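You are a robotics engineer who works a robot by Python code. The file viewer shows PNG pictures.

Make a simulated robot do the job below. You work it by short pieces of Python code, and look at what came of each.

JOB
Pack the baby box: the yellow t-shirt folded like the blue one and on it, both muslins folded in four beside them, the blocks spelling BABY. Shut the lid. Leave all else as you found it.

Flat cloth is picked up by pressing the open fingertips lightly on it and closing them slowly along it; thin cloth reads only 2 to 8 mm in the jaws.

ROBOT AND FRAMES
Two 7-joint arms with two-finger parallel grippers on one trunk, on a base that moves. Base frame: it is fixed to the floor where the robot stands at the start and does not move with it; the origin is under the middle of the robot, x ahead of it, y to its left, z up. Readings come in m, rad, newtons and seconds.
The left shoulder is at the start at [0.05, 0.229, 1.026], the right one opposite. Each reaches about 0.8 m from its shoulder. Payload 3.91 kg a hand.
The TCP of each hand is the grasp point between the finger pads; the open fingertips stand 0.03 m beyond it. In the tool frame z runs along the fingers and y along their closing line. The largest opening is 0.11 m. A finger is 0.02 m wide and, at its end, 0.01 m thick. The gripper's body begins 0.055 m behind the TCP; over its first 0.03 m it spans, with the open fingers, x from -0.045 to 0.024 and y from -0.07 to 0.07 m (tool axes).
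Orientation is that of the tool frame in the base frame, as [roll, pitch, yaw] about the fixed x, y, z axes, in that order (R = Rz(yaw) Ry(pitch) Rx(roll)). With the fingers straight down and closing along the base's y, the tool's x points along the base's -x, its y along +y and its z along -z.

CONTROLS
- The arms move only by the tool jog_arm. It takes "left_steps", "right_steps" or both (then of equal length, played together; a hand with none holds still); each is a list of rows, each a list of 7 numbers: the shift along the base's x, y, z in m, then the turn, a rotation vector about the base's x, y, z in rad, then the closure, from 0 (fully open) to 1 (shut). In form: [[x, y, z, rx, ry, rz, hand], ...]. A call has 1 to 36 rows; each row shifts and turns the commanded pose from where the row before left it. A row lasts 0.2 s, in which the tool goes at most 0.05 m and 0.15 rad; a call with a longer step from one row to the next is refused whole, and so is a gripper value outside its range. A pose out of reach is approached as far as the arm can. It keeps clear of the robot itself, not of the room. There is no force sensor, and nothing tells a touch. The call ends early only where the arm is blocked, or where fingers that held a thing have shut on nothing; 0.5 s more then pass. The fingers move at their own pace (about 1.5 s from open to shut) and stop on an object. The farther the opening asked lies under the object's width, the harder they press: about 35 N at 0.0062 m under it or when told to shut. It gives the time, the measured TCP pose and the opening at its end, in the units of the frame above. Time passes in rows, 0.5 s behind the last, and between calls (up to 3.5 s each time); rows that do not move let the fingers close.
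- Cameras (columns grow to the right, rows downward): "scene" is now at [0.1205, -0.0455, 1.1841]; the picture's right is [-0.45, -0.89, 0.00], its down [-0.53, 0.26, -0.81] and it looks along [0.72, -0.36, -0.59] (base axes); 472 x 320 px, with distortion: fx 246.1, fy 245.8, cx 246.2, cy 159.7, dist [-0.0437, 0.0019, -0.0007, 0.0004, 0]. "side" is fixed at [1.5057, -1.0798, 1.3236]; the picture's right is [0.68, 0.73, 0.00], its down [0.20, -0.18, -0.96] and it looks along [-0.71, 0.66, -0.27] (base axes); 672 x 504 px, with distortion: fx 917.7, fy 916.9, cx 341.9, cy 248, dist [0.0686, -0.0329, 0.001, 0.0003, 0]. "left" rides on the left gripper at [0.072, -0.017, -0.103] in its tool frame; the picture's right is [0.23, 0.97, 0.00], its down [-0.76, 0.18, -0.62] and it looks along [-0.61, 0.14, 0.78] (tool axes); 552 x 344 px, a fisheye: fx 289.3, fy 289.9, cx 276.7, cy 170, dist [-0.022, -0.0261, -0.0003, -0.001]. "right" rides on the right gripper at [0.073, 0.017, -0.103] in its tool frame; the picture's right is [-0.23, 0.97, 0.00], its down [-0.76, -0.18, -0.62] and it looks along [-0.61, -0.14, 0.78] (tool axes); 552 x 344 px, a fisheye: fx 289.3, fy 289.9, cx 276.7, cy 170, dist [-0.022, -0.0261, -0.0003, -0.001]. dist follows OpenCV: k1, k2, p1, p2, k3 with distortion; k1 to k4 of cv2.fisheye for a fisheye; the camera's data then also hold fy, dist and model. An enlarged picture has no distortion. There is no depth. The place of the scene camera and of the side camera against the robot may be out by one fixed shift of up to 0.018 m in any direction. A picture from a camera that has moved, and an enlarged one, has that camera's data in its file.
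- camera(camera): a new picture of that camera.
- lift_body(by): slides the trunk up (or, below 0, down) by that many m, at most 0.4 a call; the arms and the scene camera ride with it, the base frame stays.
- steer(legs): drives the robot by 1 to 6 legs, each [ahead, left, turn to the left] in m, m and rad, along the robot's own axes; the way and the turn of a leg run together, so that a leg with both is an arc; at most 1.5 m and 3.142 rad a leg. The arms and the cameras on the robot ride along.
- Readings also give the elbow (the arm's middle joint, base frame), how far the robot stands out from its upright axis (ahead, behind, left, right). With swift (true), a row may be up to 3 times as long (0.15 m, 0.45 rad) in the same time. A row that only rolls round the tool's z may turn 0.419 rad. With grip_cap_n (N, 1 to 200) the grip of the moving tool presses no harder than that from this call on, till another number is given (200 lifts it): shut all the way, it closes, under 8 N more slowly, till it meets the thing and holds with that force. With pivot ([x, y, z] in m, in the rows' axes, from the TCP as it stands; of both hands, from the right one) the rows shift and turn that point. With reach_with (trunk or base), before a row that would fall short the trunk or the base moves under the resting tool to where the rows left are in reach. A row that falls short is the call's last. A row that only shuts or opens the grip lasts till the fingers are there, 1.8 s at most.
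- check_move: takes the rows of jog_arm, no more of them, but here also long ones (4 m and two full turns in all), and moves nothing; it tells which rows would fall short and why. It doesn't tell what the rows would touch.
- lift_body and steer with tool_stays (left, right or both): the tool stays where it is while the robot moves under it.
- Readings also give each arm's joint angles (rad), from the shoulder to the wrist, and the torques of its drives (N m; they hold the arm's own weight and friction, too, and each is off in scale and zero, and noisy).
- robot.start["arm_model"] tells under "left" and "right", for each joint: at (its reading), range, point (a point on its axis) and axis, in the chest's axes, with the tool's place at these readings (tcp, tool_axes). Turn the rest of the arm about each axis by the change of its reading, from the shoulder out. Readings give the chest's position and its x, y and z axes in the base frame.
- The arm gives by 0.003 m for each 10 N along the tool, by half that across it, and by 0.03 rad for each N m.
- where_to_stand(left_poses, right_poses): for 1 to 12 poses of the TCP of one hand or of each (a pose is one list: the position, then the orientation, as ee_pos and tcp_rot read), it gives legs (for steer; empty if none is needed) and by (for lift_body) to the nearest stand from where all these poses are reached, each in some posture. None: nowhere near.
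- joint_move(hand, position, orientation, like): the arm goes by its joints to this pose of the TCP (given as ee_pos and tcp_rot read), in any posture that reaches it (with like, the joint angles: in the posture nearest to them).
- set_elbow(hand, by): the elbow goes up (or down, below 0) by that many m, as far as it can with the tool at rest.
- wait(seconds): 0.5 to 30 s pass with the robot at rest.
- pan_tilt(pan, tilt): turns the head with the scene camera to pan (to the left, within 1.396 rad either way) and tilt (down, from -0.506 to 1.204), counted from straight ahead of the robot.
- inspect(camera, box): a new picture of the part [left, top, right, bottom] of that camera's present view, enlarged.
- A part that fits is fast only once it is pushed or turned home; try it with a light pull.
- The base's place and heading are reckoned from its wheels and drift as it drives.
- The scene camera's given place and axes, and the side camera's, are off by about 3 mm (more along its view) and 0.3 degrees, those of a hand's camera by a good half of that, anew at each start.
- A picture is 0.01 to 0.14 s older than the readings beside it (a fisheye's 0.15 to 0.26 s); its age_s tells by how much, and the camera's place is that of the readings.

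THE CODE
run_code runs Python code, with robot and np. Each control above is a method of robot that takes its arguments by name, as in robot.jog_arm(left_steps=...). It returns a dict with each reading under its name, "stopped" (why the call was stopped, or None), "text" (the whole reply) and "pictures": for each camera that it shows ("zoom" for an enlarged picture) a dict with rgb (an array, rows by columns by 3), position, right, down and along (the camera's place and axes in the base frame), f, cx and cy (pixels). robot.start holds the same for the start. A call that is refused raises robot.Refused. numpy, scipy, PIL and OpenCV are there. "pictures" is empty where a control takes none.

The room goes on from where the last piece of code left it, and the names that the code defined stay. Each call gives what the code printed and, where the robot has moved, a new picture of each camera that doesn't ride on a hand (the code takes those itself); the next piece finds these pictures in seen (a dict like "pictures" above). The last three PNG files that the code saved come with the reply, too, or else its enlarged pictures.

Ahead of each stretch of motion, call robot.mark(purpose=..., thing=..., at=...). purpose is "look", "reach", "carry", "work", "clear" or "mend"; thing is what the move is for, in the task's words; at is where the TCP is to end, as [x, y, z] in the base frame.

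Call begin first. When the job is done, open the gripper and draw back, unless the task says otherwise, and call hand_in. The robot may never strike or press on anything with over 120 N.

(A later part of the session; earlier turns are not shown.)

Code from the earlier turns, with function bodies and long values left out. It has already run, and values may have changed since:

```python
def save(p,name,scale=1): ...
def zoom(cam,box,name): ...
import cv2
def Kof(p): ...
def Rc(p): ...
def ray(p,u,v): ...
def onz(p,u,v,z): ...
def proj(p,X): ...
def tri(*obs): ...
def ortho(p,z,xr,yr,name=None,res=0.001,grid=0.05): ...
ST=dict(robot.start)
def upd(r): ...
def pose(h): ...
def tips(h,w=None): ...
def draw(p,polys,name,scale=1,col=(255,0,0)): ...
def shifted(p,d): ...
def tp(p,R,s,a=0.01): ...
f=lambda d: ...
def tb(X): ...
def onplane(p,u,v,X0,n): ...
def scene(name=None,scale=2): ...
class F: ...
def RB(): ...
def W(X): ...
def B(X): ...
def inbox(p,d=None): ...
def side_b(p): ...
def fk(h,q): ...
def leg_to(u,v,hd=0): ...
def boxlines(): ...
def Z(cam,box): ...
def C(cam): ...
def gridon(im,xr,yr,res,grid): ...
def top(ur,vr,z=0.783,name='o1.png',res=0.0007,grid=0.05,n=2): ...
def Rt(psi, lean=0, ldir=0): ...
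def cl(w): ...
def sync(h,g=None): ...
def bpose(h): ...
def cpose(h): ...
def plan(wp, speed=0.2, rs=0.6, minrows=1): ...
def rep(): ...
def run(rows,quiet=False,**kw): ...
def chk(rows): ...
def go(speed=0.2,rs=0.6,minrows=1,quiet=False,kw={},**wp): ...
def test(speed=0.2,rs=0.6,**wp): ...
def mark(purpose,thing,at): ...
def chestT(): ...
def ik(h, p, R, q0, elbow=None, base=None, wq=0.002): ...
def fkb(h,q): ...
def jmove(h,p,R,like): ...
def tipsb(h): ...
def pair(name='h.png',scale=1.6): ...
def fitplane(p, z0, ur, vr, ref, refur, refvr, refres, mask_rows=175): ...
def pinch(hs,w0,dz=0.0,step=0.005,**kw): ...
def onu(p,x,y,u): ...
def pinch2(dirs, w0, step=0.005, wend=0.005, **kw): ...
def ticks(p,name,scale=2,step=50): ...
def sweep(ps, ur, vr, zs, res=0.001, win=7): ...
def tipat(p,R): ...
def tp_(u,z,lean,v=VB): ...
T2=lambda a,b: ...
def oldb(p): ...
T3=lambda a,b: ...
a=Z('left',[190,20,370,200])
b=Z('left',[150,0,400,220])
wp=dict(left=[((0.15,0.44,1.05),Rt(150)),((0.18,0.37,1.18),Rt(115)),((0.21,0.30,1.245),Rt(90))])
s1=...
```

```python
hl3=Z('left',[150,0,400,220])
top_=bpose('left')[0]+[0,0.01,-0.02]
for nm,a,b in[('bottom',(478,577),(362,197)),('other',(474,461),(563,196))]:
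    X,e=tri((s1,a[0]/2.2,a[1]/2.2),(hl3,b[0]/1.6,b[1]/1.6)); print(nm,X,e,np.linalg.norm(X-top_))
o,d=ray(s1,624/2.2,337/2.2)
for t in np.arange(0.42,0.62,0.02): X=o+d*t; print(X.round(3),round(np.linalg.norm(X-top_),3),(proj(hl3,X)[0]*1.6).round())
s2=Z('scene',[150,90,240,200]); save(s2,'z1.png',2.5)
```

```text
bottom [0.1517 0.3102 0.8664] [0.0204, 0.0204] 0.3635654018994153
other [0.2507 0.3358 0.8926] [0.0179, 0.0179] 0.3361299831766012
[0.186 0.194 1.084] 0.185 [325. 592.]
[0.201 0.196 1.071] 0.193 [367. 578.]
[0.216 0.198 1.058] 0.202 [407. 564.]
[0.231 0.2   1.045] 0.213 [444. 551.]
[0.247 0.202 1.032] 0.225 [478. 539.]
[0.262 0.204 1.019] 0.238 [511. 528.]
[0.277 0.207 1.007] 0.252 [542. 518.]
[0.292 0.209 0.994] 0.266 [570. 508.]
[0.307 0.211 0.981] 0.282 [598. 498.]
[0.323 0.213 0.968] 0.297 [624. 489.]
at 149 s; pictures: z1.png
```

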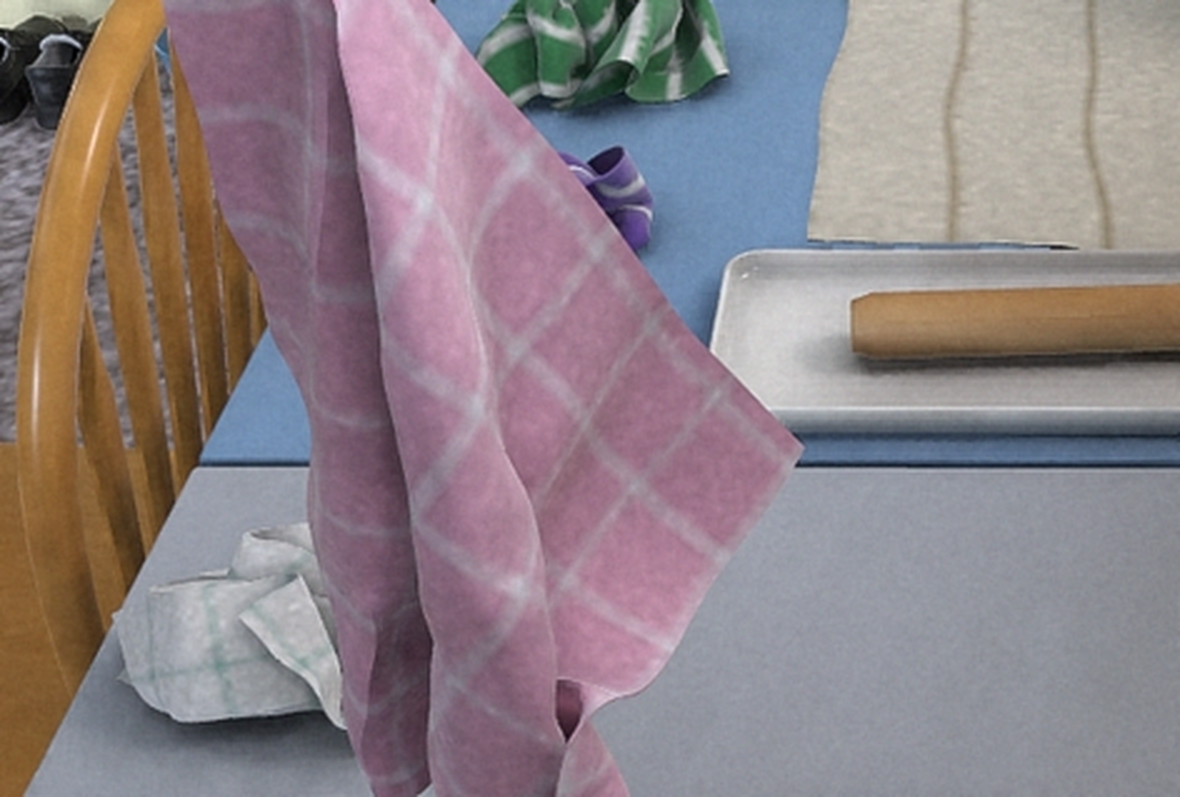

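```python
s1=Z('scene',[70,30,290,290]); hl3=Z('left',[180,0,380,200]); sd=Z('side',[560,50,672,300])
save(s1,'z1.png',2.2); save(hl3,'h.png',1.8); save(sd,'z2.png',2)
```

```text
at 149 s; pictures: z1.png, h.png, z2.png
```

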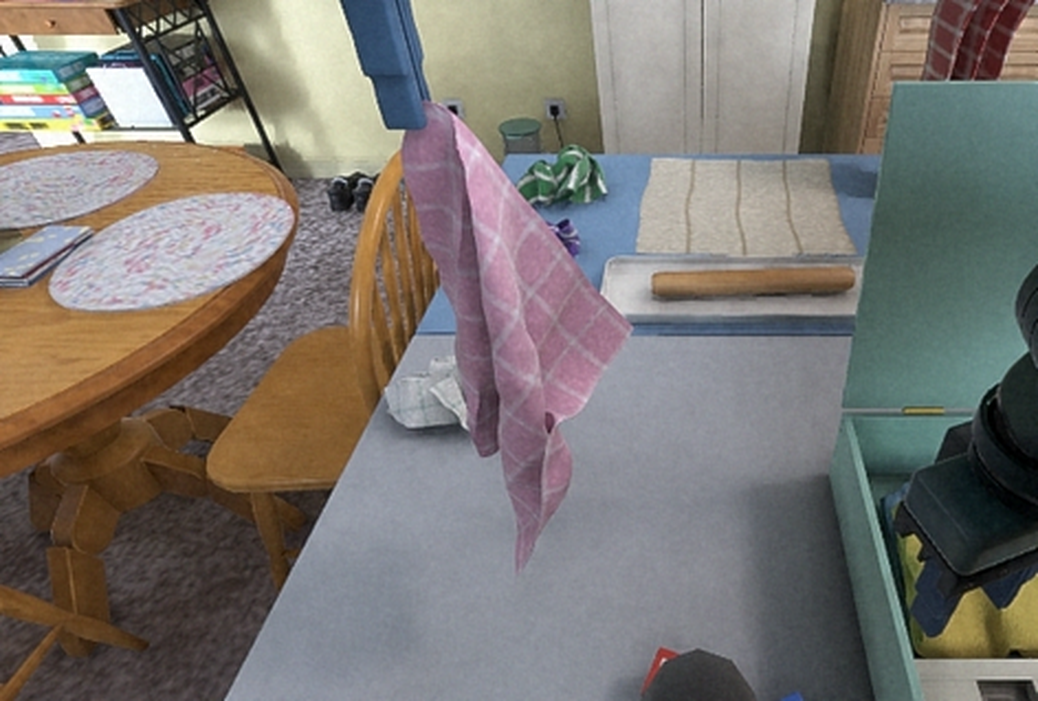

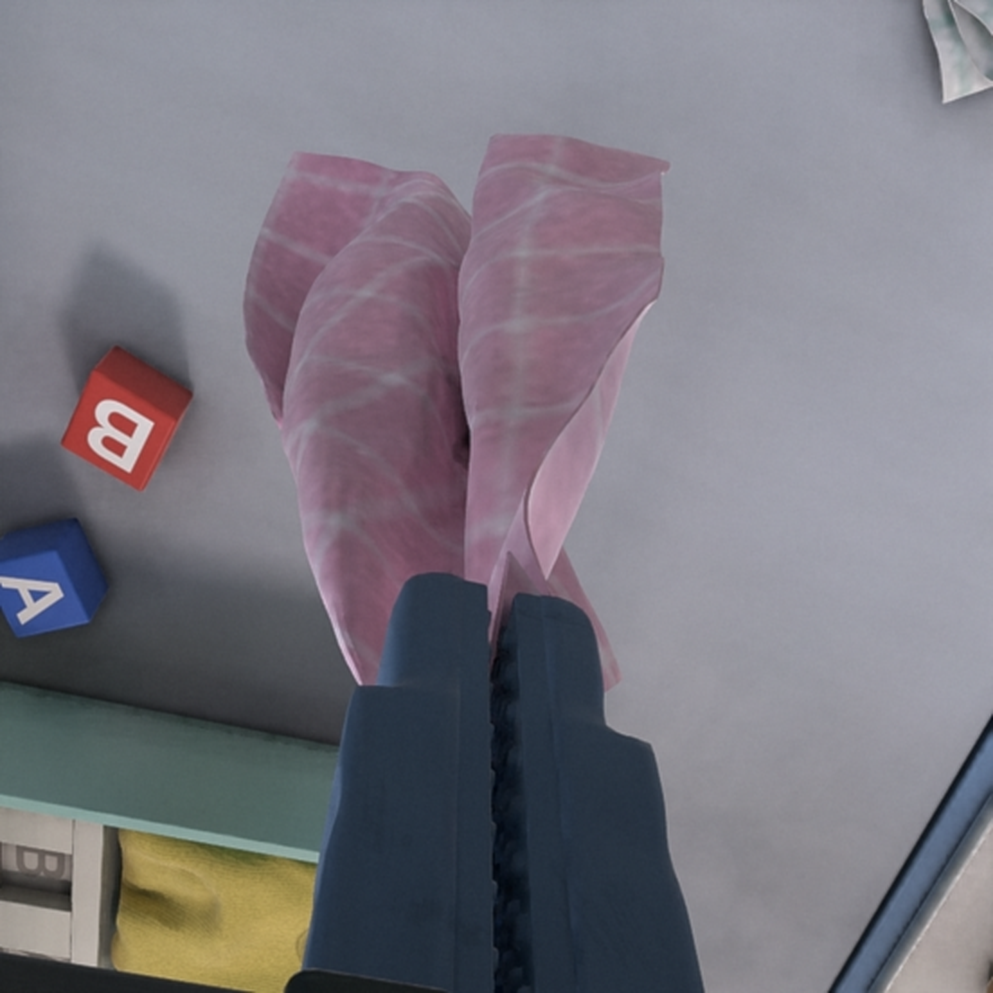

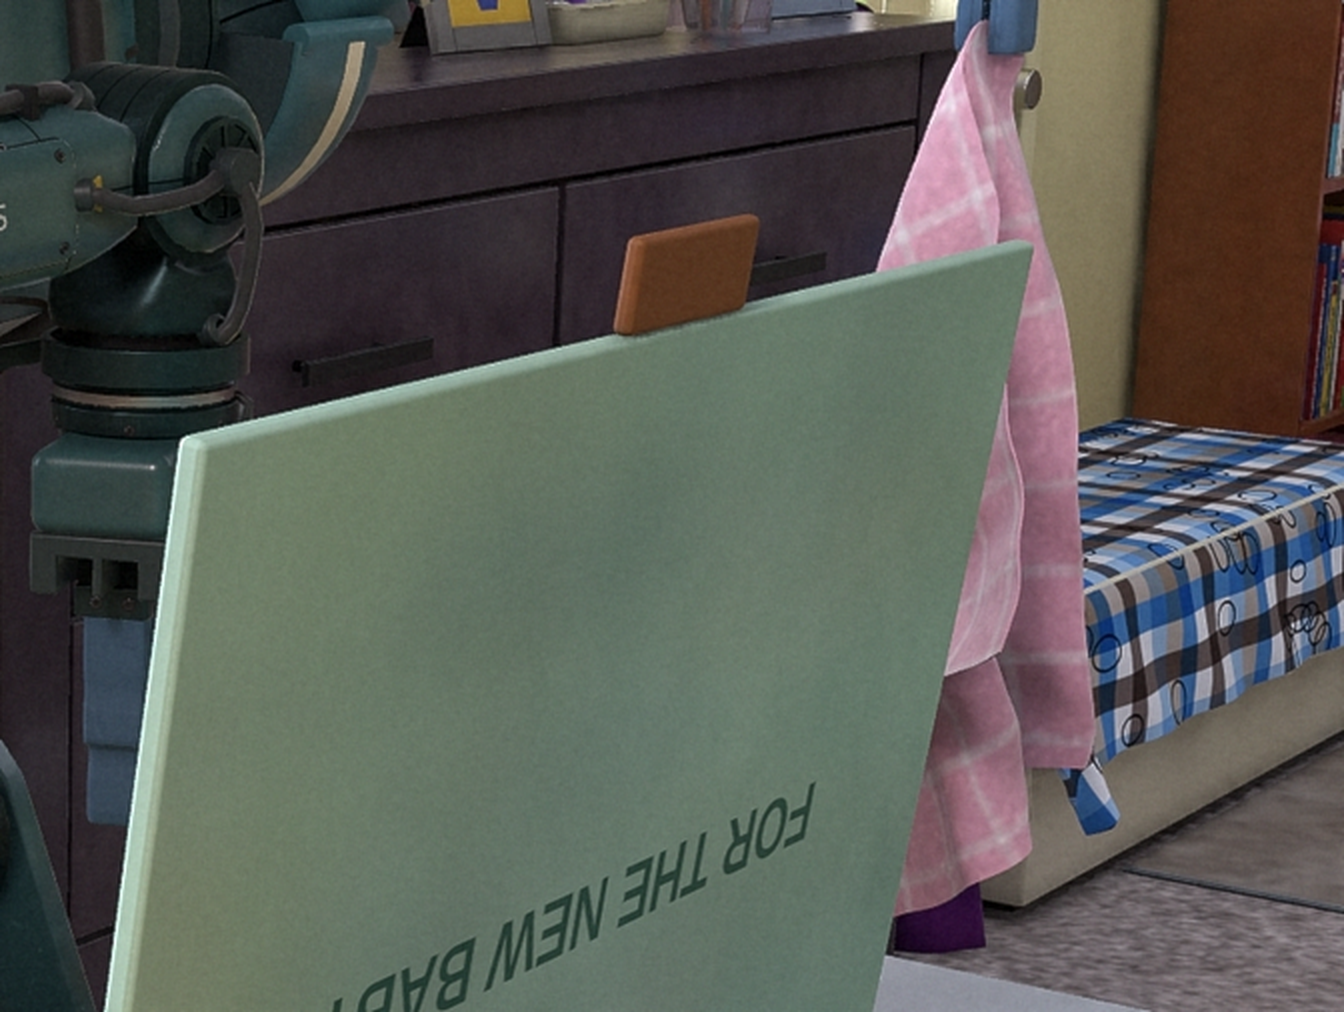

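```python
for nm,a,b in[('bottom',(519,576),(293,152)),('B',(634,328),(620,682))]:
    X,e=tri((s1,a[0]/2.2,a[1]/2.2),(hl3,b[0]/1.8,b[1]/1.8)); print(nm,X,e,np.linalg.norm(X-top_))
X,e=tri((sd,1088/2,767/2),(hl3,668/1.8,165/1.8)); print('other',X,e,np.linalg.norm(X-top_))
print([ (onplane(sd,1080/2,y/2,np.array([0.25,0.33,1]),np.array([0.75,-0.65,0])).round(3)) for y in(310,398,487,572,657,742,767)])
```

```text
bottom [0.1429 0.2942 0.8581] [0.0003, 0.0003] 0.37361170978831415
B [0.2811 0.1971 1.014 ] [0.0012, 0.0012] 0.25040158119920736
other [0.2596 0.331  0.9484] [0.0006, 0.0006] 0.2820643352289326
[array([0.244, 0.323, 1.124]), array([0.246, 0.326, 1.091]), array([0.248, 0.328, 1.057]), array([0.25 , 0.33 , 1.024]), array([0.252, 0.332, 0.99 ]), array([0.254, 0.334, 0.957]), array([0.254, 0.335, 0.947])]
at 149 s; pictures: none, as the robot has not moved
```

```python
def pnp(p,obj,img):
    obj=np.array([[a,b,0] for a,b in obj],float); img=np.array(img,float)
    n,rv,tv,err=cv2.solvePnPGeneric(obj,img,Kof(p),None,flags=cv2.SOLVEPNP_IPPE)
    for r_,t_,e in zip(rv,tv,err):
        R=Rc(p).T@cv2.Rodrigues(r_)[0]; print('pos',(Rc(p).T@t_.ravel()+p['position']).round(3),'e1',R[:,0].round(2),'e2',R[:,1].round(2),'n',R[:,2].round(2),e)
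pnp(s2,[(0,0),(.034,.008),(.068,.008),(0,.042),(.034,.042),(.068,.042),(0,.076),(.034,.076)],np.array([(803,447),(718,397),(655,318),(728,555),(637,487),(583,420),(677,645),(567,582)])/2.5)
mark('reach','pink muslin',(0.22,0.22,0.95))
Rg=Rt(280,40,280)
wp=dict(left=[((0.19,0.315,1.215),),((0.17,0.33,1.172),),((0.168,0.331,1.160),)],right=[((0.15,0.05,1.03),Rt(235,12,270),cl(0.05)),((0.225,0.12,1.04),Rt(270,32,275)),((0.243,0.135,1.025),Rg)])
if 'every row' in test(**wp):
    go(speed=[0.15,0.12,0.06],rs=0.6,**wp); robot.wait(seconds=1.0)
    s1=Z('scene',[110,110,290,290]); hr=Z('right',[140,0,400,220]); hl3=Z('left',[180,0,380,200])
    save(s1,'z1.png',2.2); save(hr,'h.png',1.8); save(hl3,'z2.png',1.4)
```

```text
pos [0.285 0.197 1.01 ] e1 [-0.06  0.55  0.83] e2 [-0.72  0.55 -0.42] n [-0.69 -0.62  0.37] [3.21906544]
pos [0.252 0.191 1.039] e1 [0.67 0.71 0.21] e2 [-0.44  0.61 -0.66] n [-0.59  0.35  0.72] [3.66926567]
13 rows: every row is in reach
left at [0.168  0.3323 1.1605] err mm [-0.   1.3  0.5] rot 0.004 w 0.0016 elbow [0.008 0.583 1.309] q [ 2.04  0.79 -1.69  1.86  1.95 -1.69 -0.51] tq [9.19, -1.1, 6.81, -2.99, -0.18, 0.06, -0.27]
right at [0.2432 0.135  1.0265] err mm [0.2 0.  1.5] rot 0.004 w 0.0504 elbow [ 0.071 -0.208  1.117] q [ 1.22  0.48 -1.16  1.49  1.75 -1.3  -0.85] tq [15.82, 1.34, 5.69, 3.14, 0.42, 0.46, 0.14]
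at 154 s; pictures: scene, side, z1.png, h.png, z2.png
```

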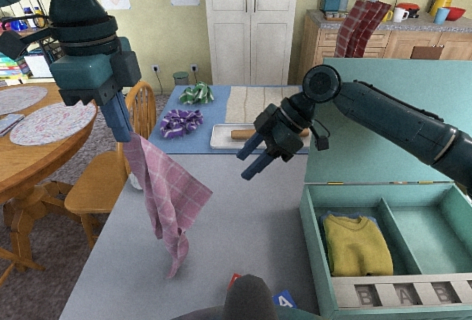

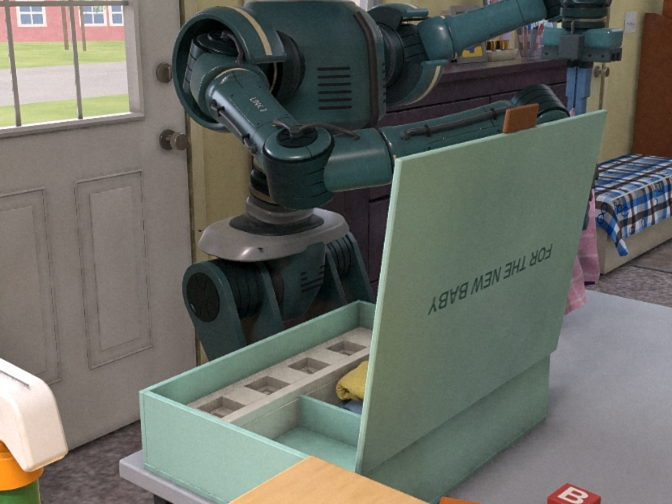

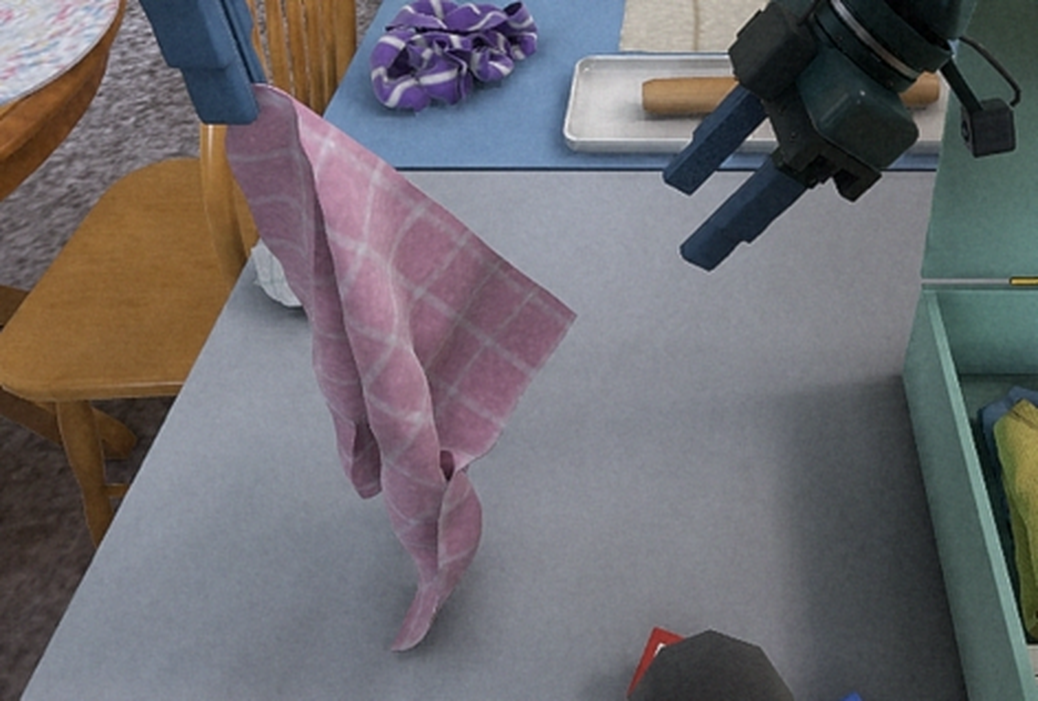

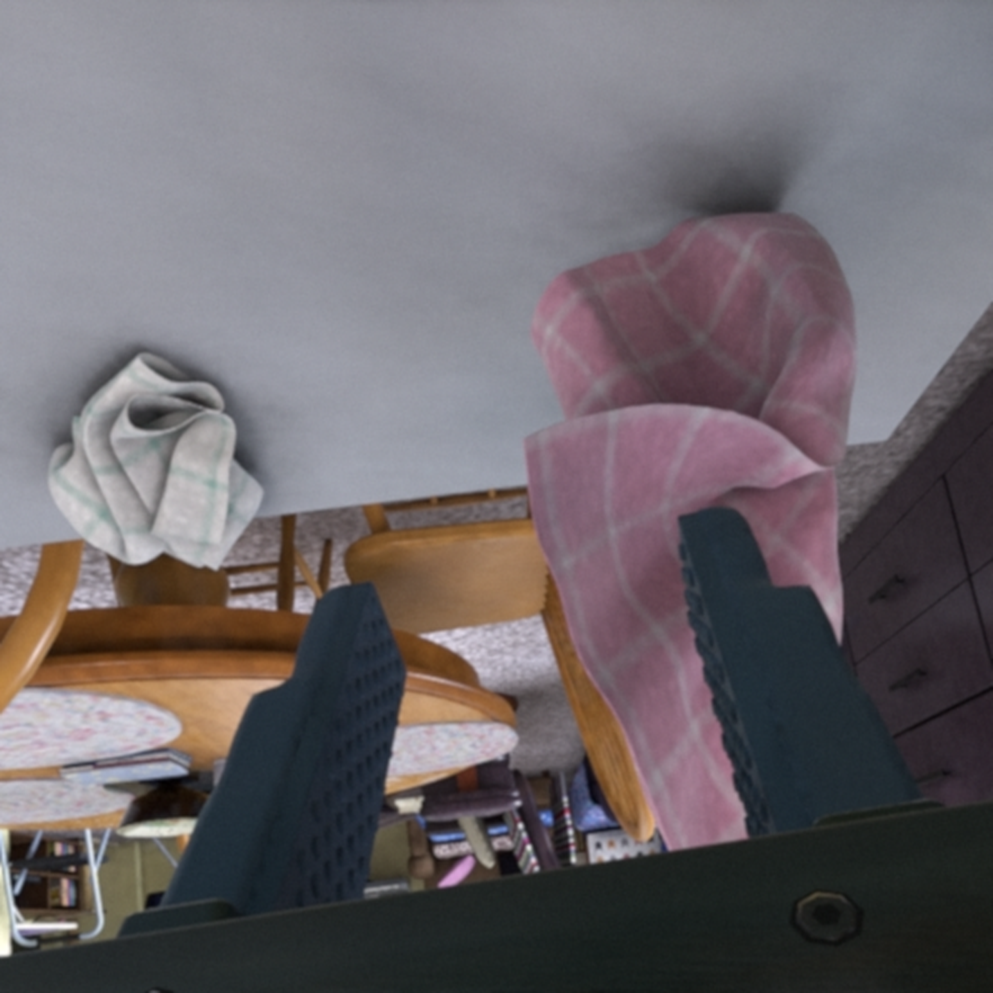

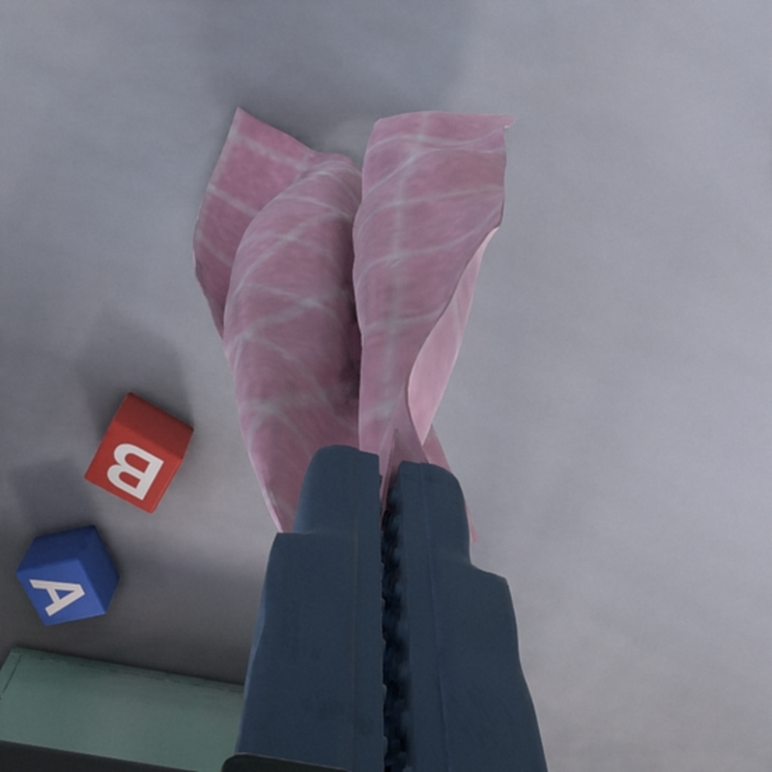

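```python
T4=lambda a,b:tri((s1,a[0]/2.2,a[1]/2.2),(hr,b[0]/1.8,b[1]/1.8))
Bc,e=T4((577,316),(525,438)); print(Bc,e)
P2,e=T4((538,285),(546,568)); print(P2,e,np.linalg.norm(P2-Bc))
P1,e=T4((535,377),(622,408)); print(P1,e,np.linalg.norm(P1-Bc))
P3,e=T4((492,345),(612,535)); print(P3,e)
e2=(P2-Bc)/np.linalg.norm(P2-Bc); e1=(P1-Bc)/np.linalg.norm(P1-Bc); print(e2,e1,e1@e2,np.cross(e1,e2))
save(Z('scene',[305,200,415,285]),'z1.png',2)
```

```text
[0.2314 0.2219 0.9322] [0.0021, 0.0021]
[0.2296 0.2416 0.9612] [0.0018, 0.0018] 0.03510455810859898
[0.2002 0.2441 0.914 ] [0.0029, 0.0029] 0.042397169716857294
[0.2042 0.2669 0.9413] [0.0004, 0.0004]
[-0.05127539  0.56118069  0.82610355] [-0.73589818  0.52361986 -0.42927394] -0.02304590375615723 [ 0.67346447  0.62993929 -0.38612303]
at 154 s; pictures: z1.png
```

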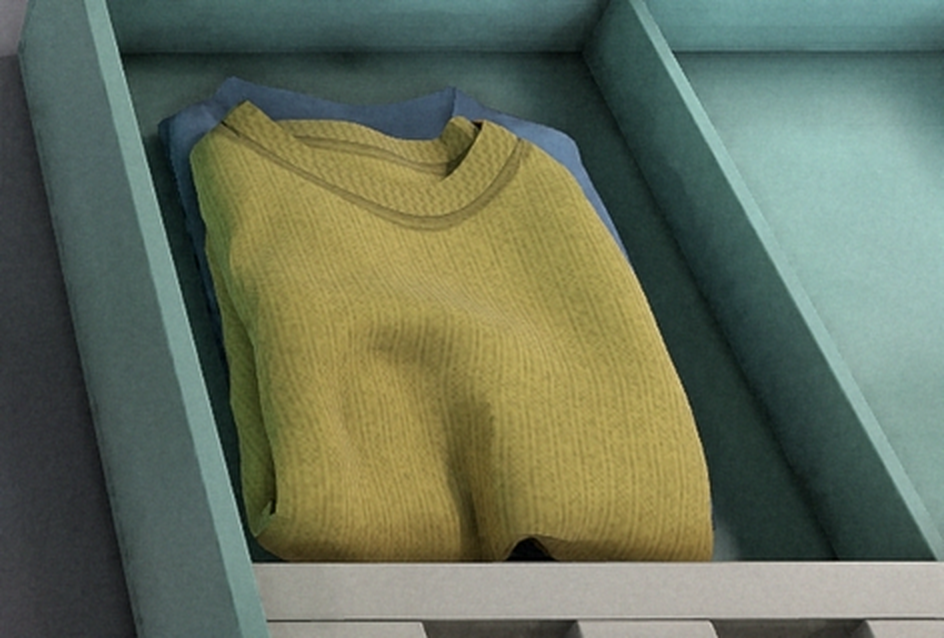

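```python
def Rzx(z,x):
    z=np.array(z,float); z/=np.linalg.norm(z); x=np.array(x,float); x=x-z*(x@z); x/=np.linalg.norm(x); return np.array([x,np.cross(z,x),z]).T
Rg=Rzx((-0.22,0.72,-0.66),-e2); tg=Bc+0.012*e2+0.019*e1+[0.002,-0.001,0]
wp=dict(right=[(tipat(tg-0.045*Rg[:,2],Rg),Rg,cl(0.04)),(tipat(tg,Rg),)])
if 'every row' in test(**wp):
    go(speed=[0.1,0.06],**wp); save(Z('right',[170,20,380,200]),'h.png',1.6); save(Z('scene',[160,140,260,230]),'z1.png',2)
```

```text
3 rows: every row is in reach
left at [0.168  0.3324 1.1606] err mm [-0.   1.4  0.6] rot 0.004 w 0.0016 elbow [0.008 0.583 1.309] q [ 2.04  0.79 -1.69  1.86  1.95 -1.69 -0.51] tq [9.81, -1.37, 7.01, -3.06, -0.05, -0.05, -0.28]
right at [0.2253 0.2156 0.9544] err mm [-0.1 -0.4  0.7] rot 0.003 w 0.0404 elbow [ 0.07  -0.148  1.065] q [ 1.06  0.27 -1.18  1.31  1.76 -1.18 -0.96] tq [15.46, -0.06, 5.06, 4.31, 0.57, 0.37, 0.13]
at 156 s; pictures: scene, side, h.png, z1.png
```

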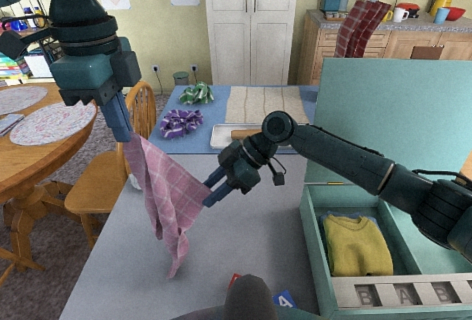

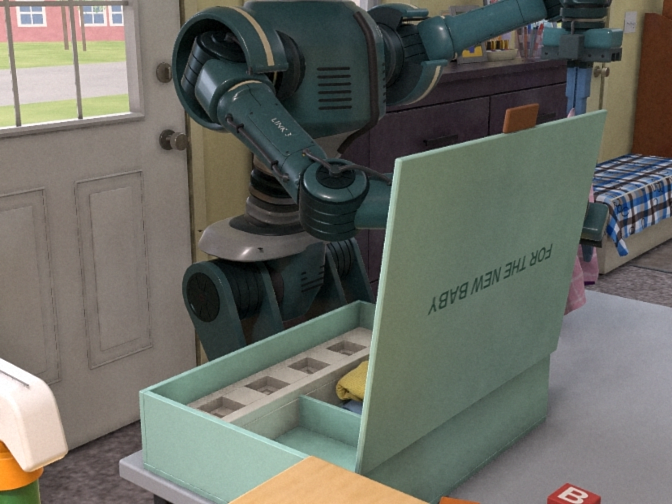

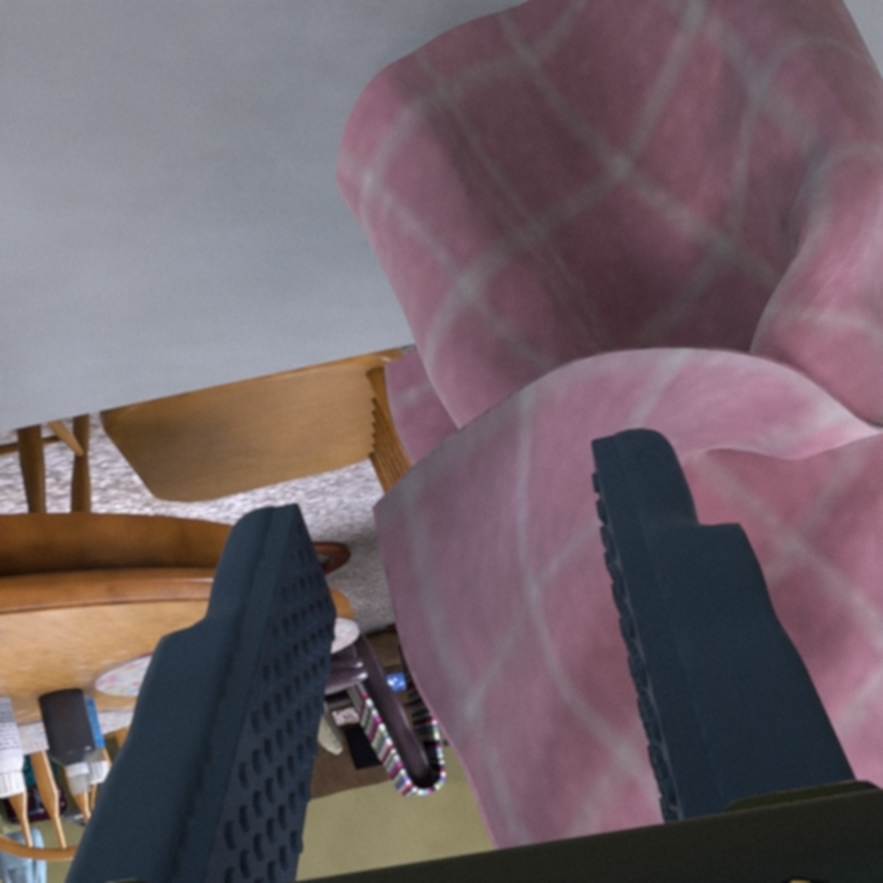

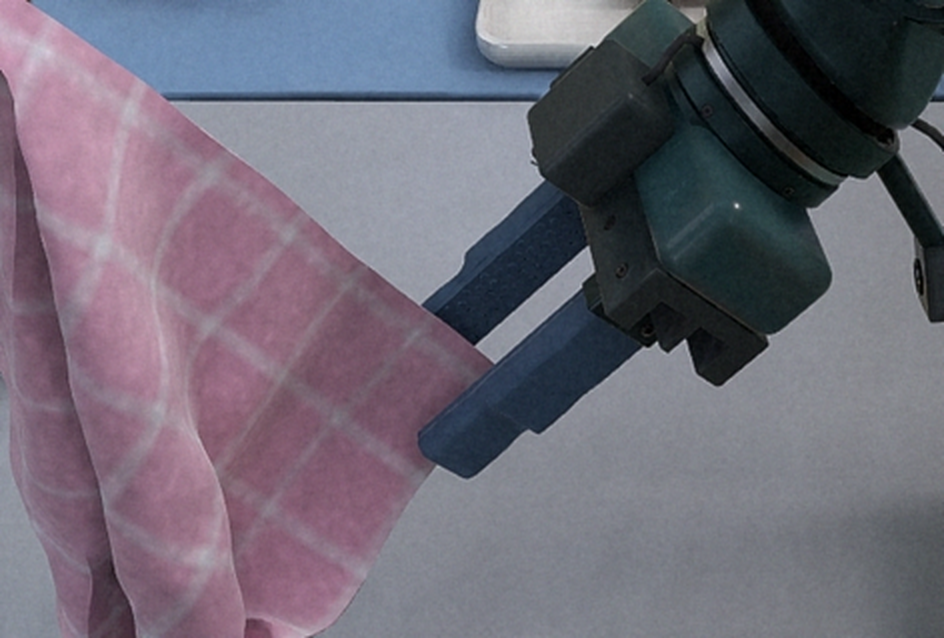

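```python
run({'right':np.array([[0,0,0,0,0,0,1.]])},quiet=True); print(ST['right_gripper_width'])
mark('work','pink muslin',(0.17,0.095,1.14))
wp=dict(left=[((0.168,0.335,1.165),),((0.17,0.335,1.16),),((0.17,0.335,1.15),)],right=[((0.205,0.165,1.02),Rt(280,30,280)),((0.18,0.115,1.09),Rt(273,12,270)),((0.17,0.095,1.15),Rt(270))])
if 'every row' in test(**wp):
    go(speed=0.12,**wp); robot.wait(seconds=0.5); s1=Z('scene',[100,100,340,300]); save(s1,'z1.png',2.4); pair()
```

```text
0.0016
8 rows: every row is in reach
left at [0.1698 0.3361 1.1508] err mm [-0.2  1.1  0.8] rot 0.004 w 0.0016 elbow [0.007 0.586 1.303] q [ 2.02  0.81 -1.7   1.87  1.92 -1.67 -0.52] tq [9.81, -1.18, 5.84, -3.46, -0.09, -0.06, -0.25]
right at [0.1703 0.0951 1.1513] err mm [0.3 0.1 1.3] rot 0.006 w 0.0016 elbow [ 0.089 -0.184  1.266] q [ 1.76  0.4  -1.37  1.7   1.79 -1.81 -0.22] tq [13.65, 1.0, 5.73, -0.27, -0.04, -0.01, 0.1]
at 160 s; pictures: scene, side, z1.png, h.png
```

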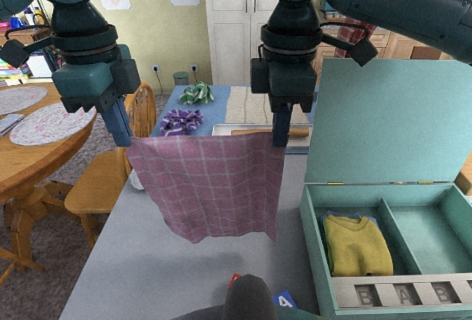

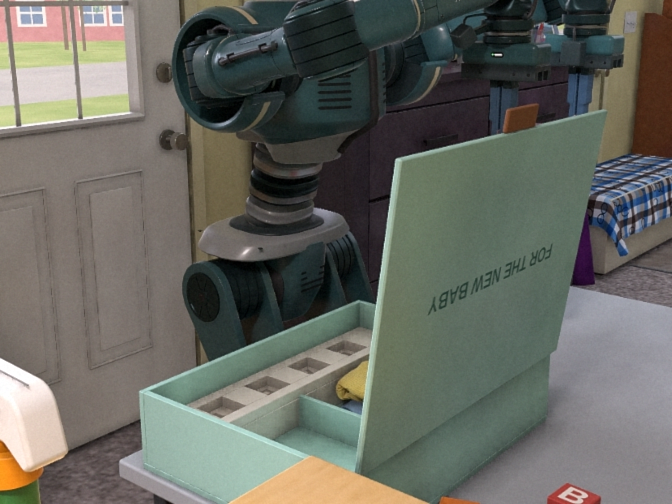

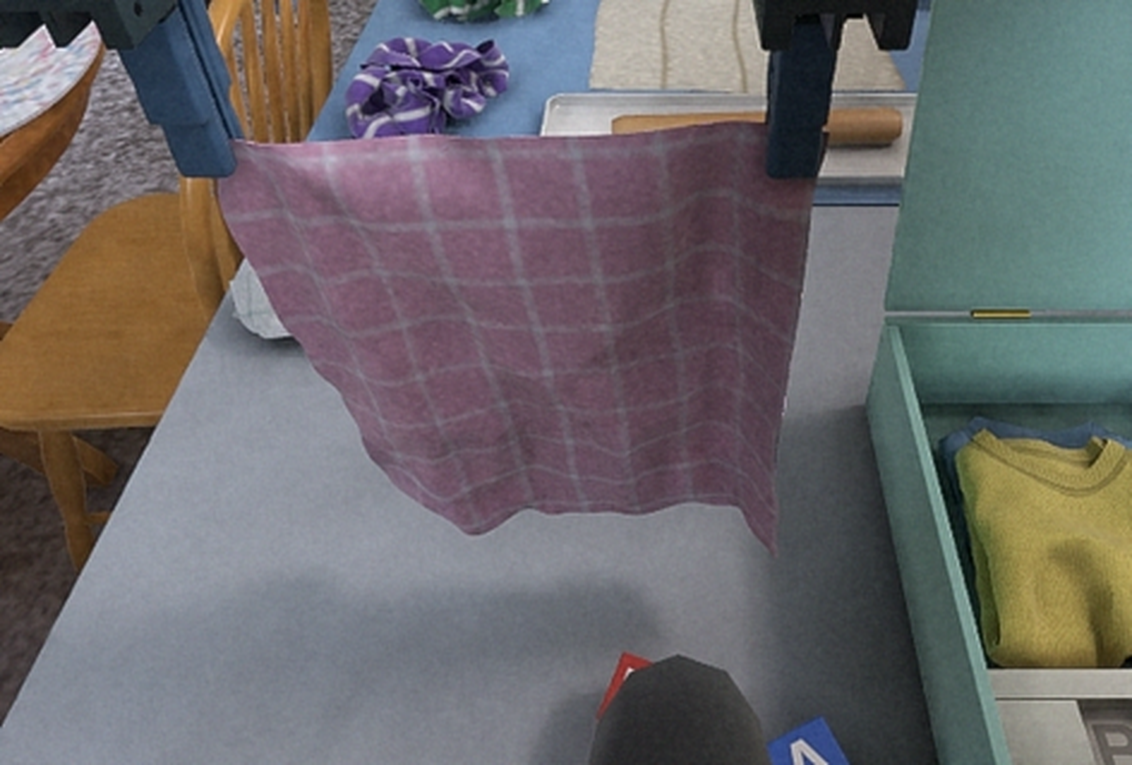

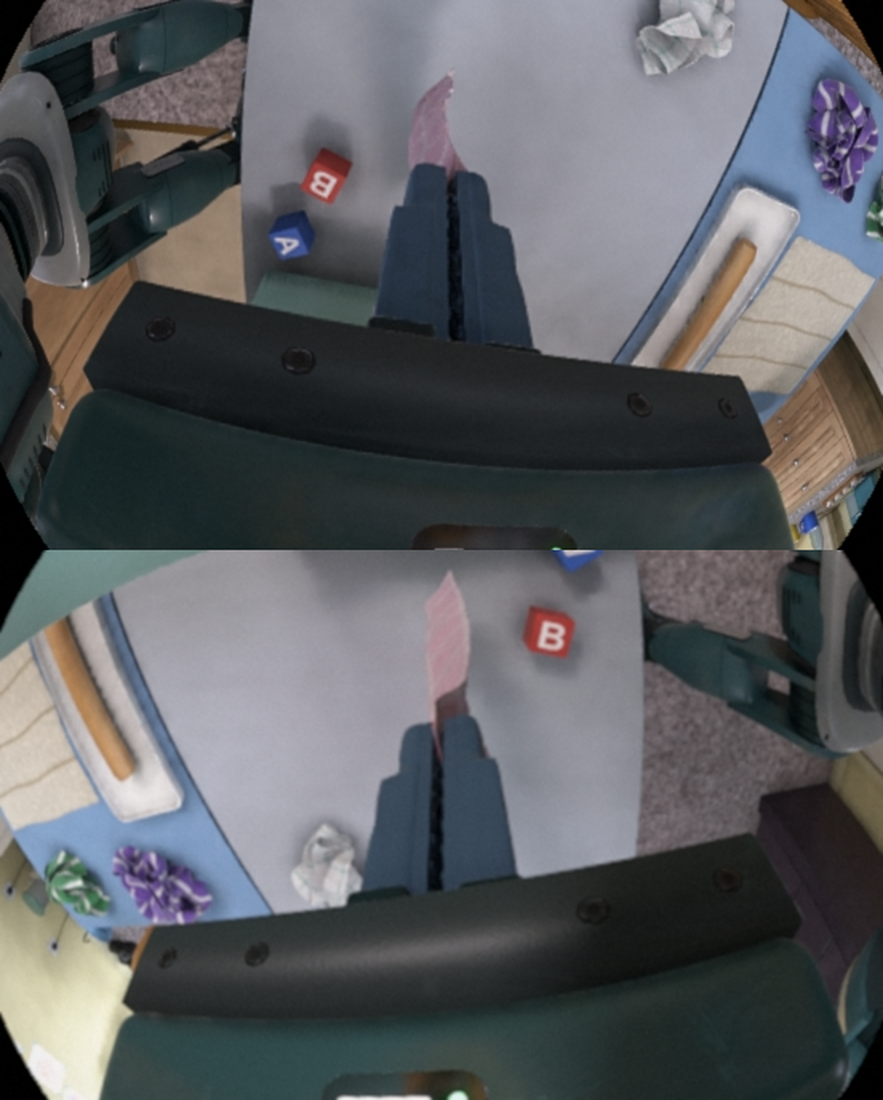

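```python
VL,VR=0.343,0.095
def two(path,dzr=-0.005):
    return dict(left=[(tipat((u,VL,z),Rt(90,l,180)),Rt(90,l,180)) for u,z,l in path],right=[(tipat((u,VR,z+dzr*min(1,(z-0.78)/0.1)),Rt(270,l,180)),Rt(270,l,180)) for u,z,l in path])
mark('work','pink muslin',(0.285,VL,0.95))
wp=two([(0.13,1.085,0),(0.118,1.06,0),(0.14,1.036,0),(0.185,1.005,0),(0.235,0.962,0),(0.285,0.92,0)])
if 'every row' in test(speed=0.09,**wp):
    go(speed=0.09,**wp); save(Z('scene',[110,150,330,300]),'z1.png',2.4); pair(); top((0.05,0.35),(0.03,0.43),res=0.0005,grid=0.02,n=1)
```

```text
17 rows: every row is in reach
left at [0.2847 0.3441 0.9509] err mm [-0.3  1.1  0.9] rot 0.003 w 0.0016 elbow [0.067 0.537 1.212] q [ 1.61  0.61 -1.85  1.41  1.65 -1.33 -0.78] tq [13.64, 0.5, 6.85, -2.11, -0.25, 0.09, -0.2]
right at [0.2844 0.0951 0.9463] err mm [-0.6  0.1  1.3] rot 0.002 w 0.0016 elbow [ 0.104 -0.143  1.171] q [ 1.46  0.26 -1.62  1.24  1.49 -1.46 -0.58] tq [17.08, 0.97, 5.23, 1.53, -0.1, -0.07, 0.13]
at 164 s; pictures: scene, side, z1.png, h.png, o1.png
```

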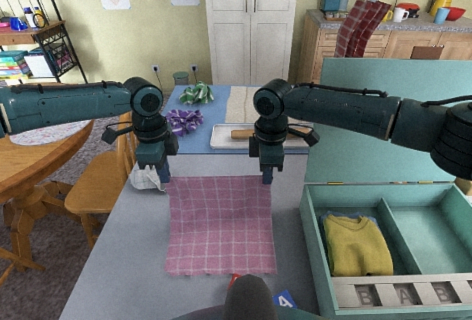

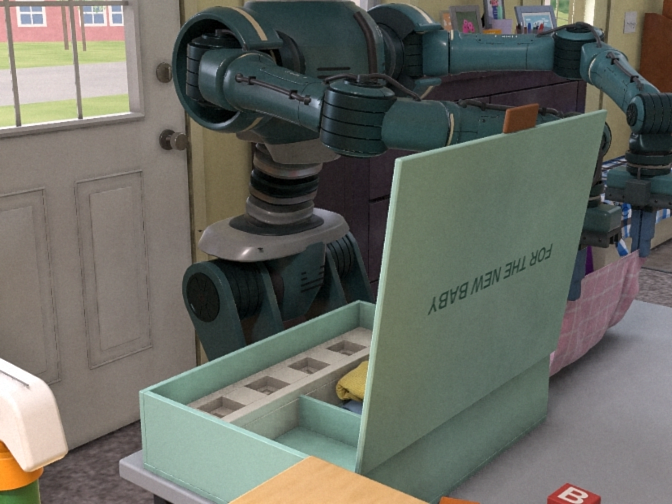

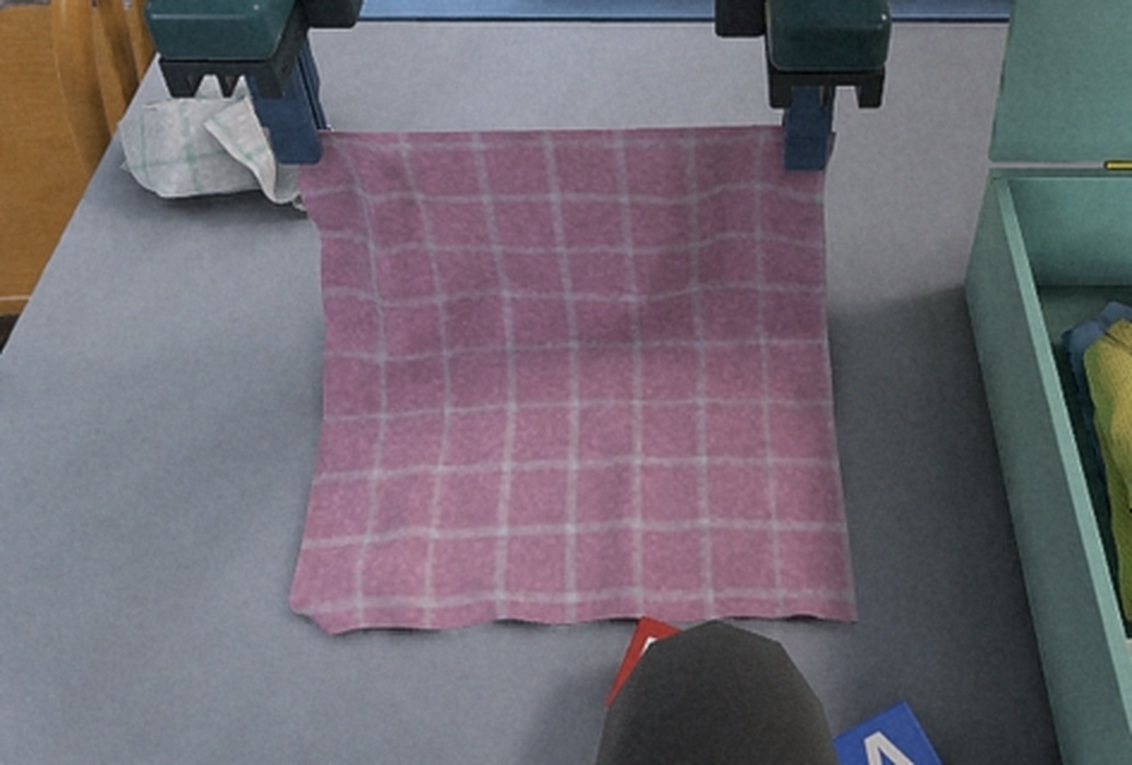

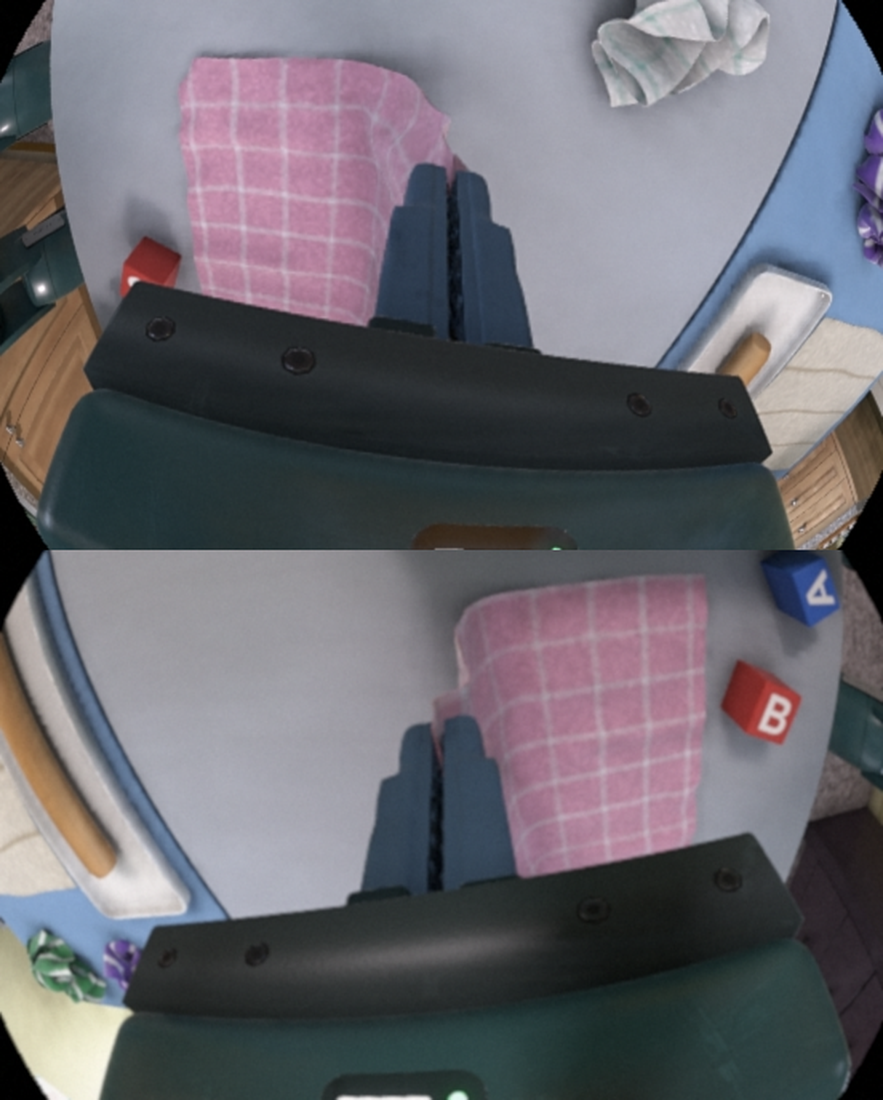

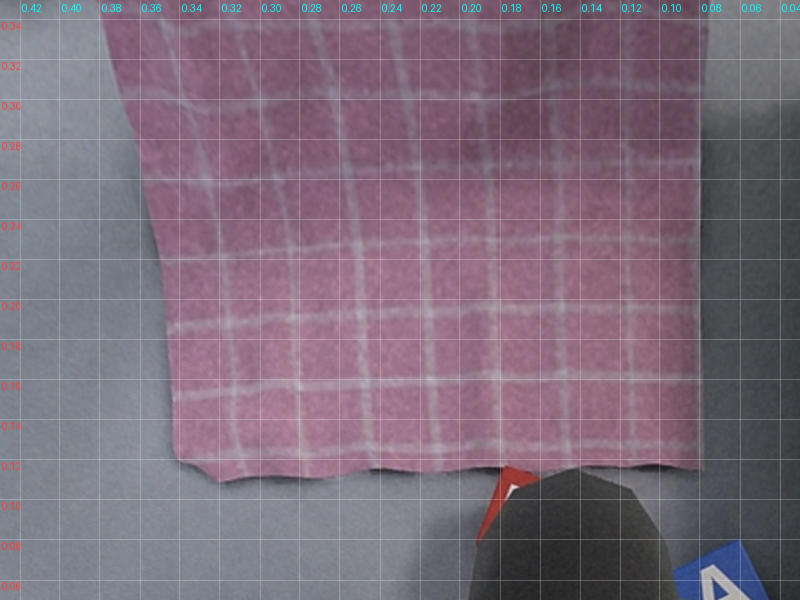

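```python
VL,VR=0.335,0.087
mark('work','pink muslin',(0.12,VL,0.82))
wp=two([(0.255,0.916,3),(0.212,0.893,10),(0.172,0.855,18),(0.146,0.82,24),(0.134,0.80,26)])
if 'every row' in test(speed=0.08,**wp):
    go(speed=0.08,**wp); pair(); top((0.05,0.35),(0.03,0.43),res=0.0005,grid=0.02,n=1,z=0.785)
```

```text
14 rows: every row is in reach
left at [0.1204 0.3363 0.8283] err mm [-0.4  1.3  1.3] rot 0.006 w 0.0016 elbow [0.009 0.598 1.143] q [ 1.33  0.85 -2.11  2.18  0.47 -1.14  0.17] tq [8.27, 1.63, 5.3, 0.96, -0.4, -0.21, -0.2]
right at [0.1208 0.0868 0.8273] err mm [-0.1 -0.2  1.3] rot 0.002 w 0.0016 elbow [ 0.071 -0.194  1.099] q [ 1.22  0.43 -1.96  2.03  0.57 -1.37  0.3 ] tq [11.17, 0.95, 3.73, 3.59, -0.51, -0.2, 0.0]
at 168 s; pictures: scene, side, h.png, o1.png
```

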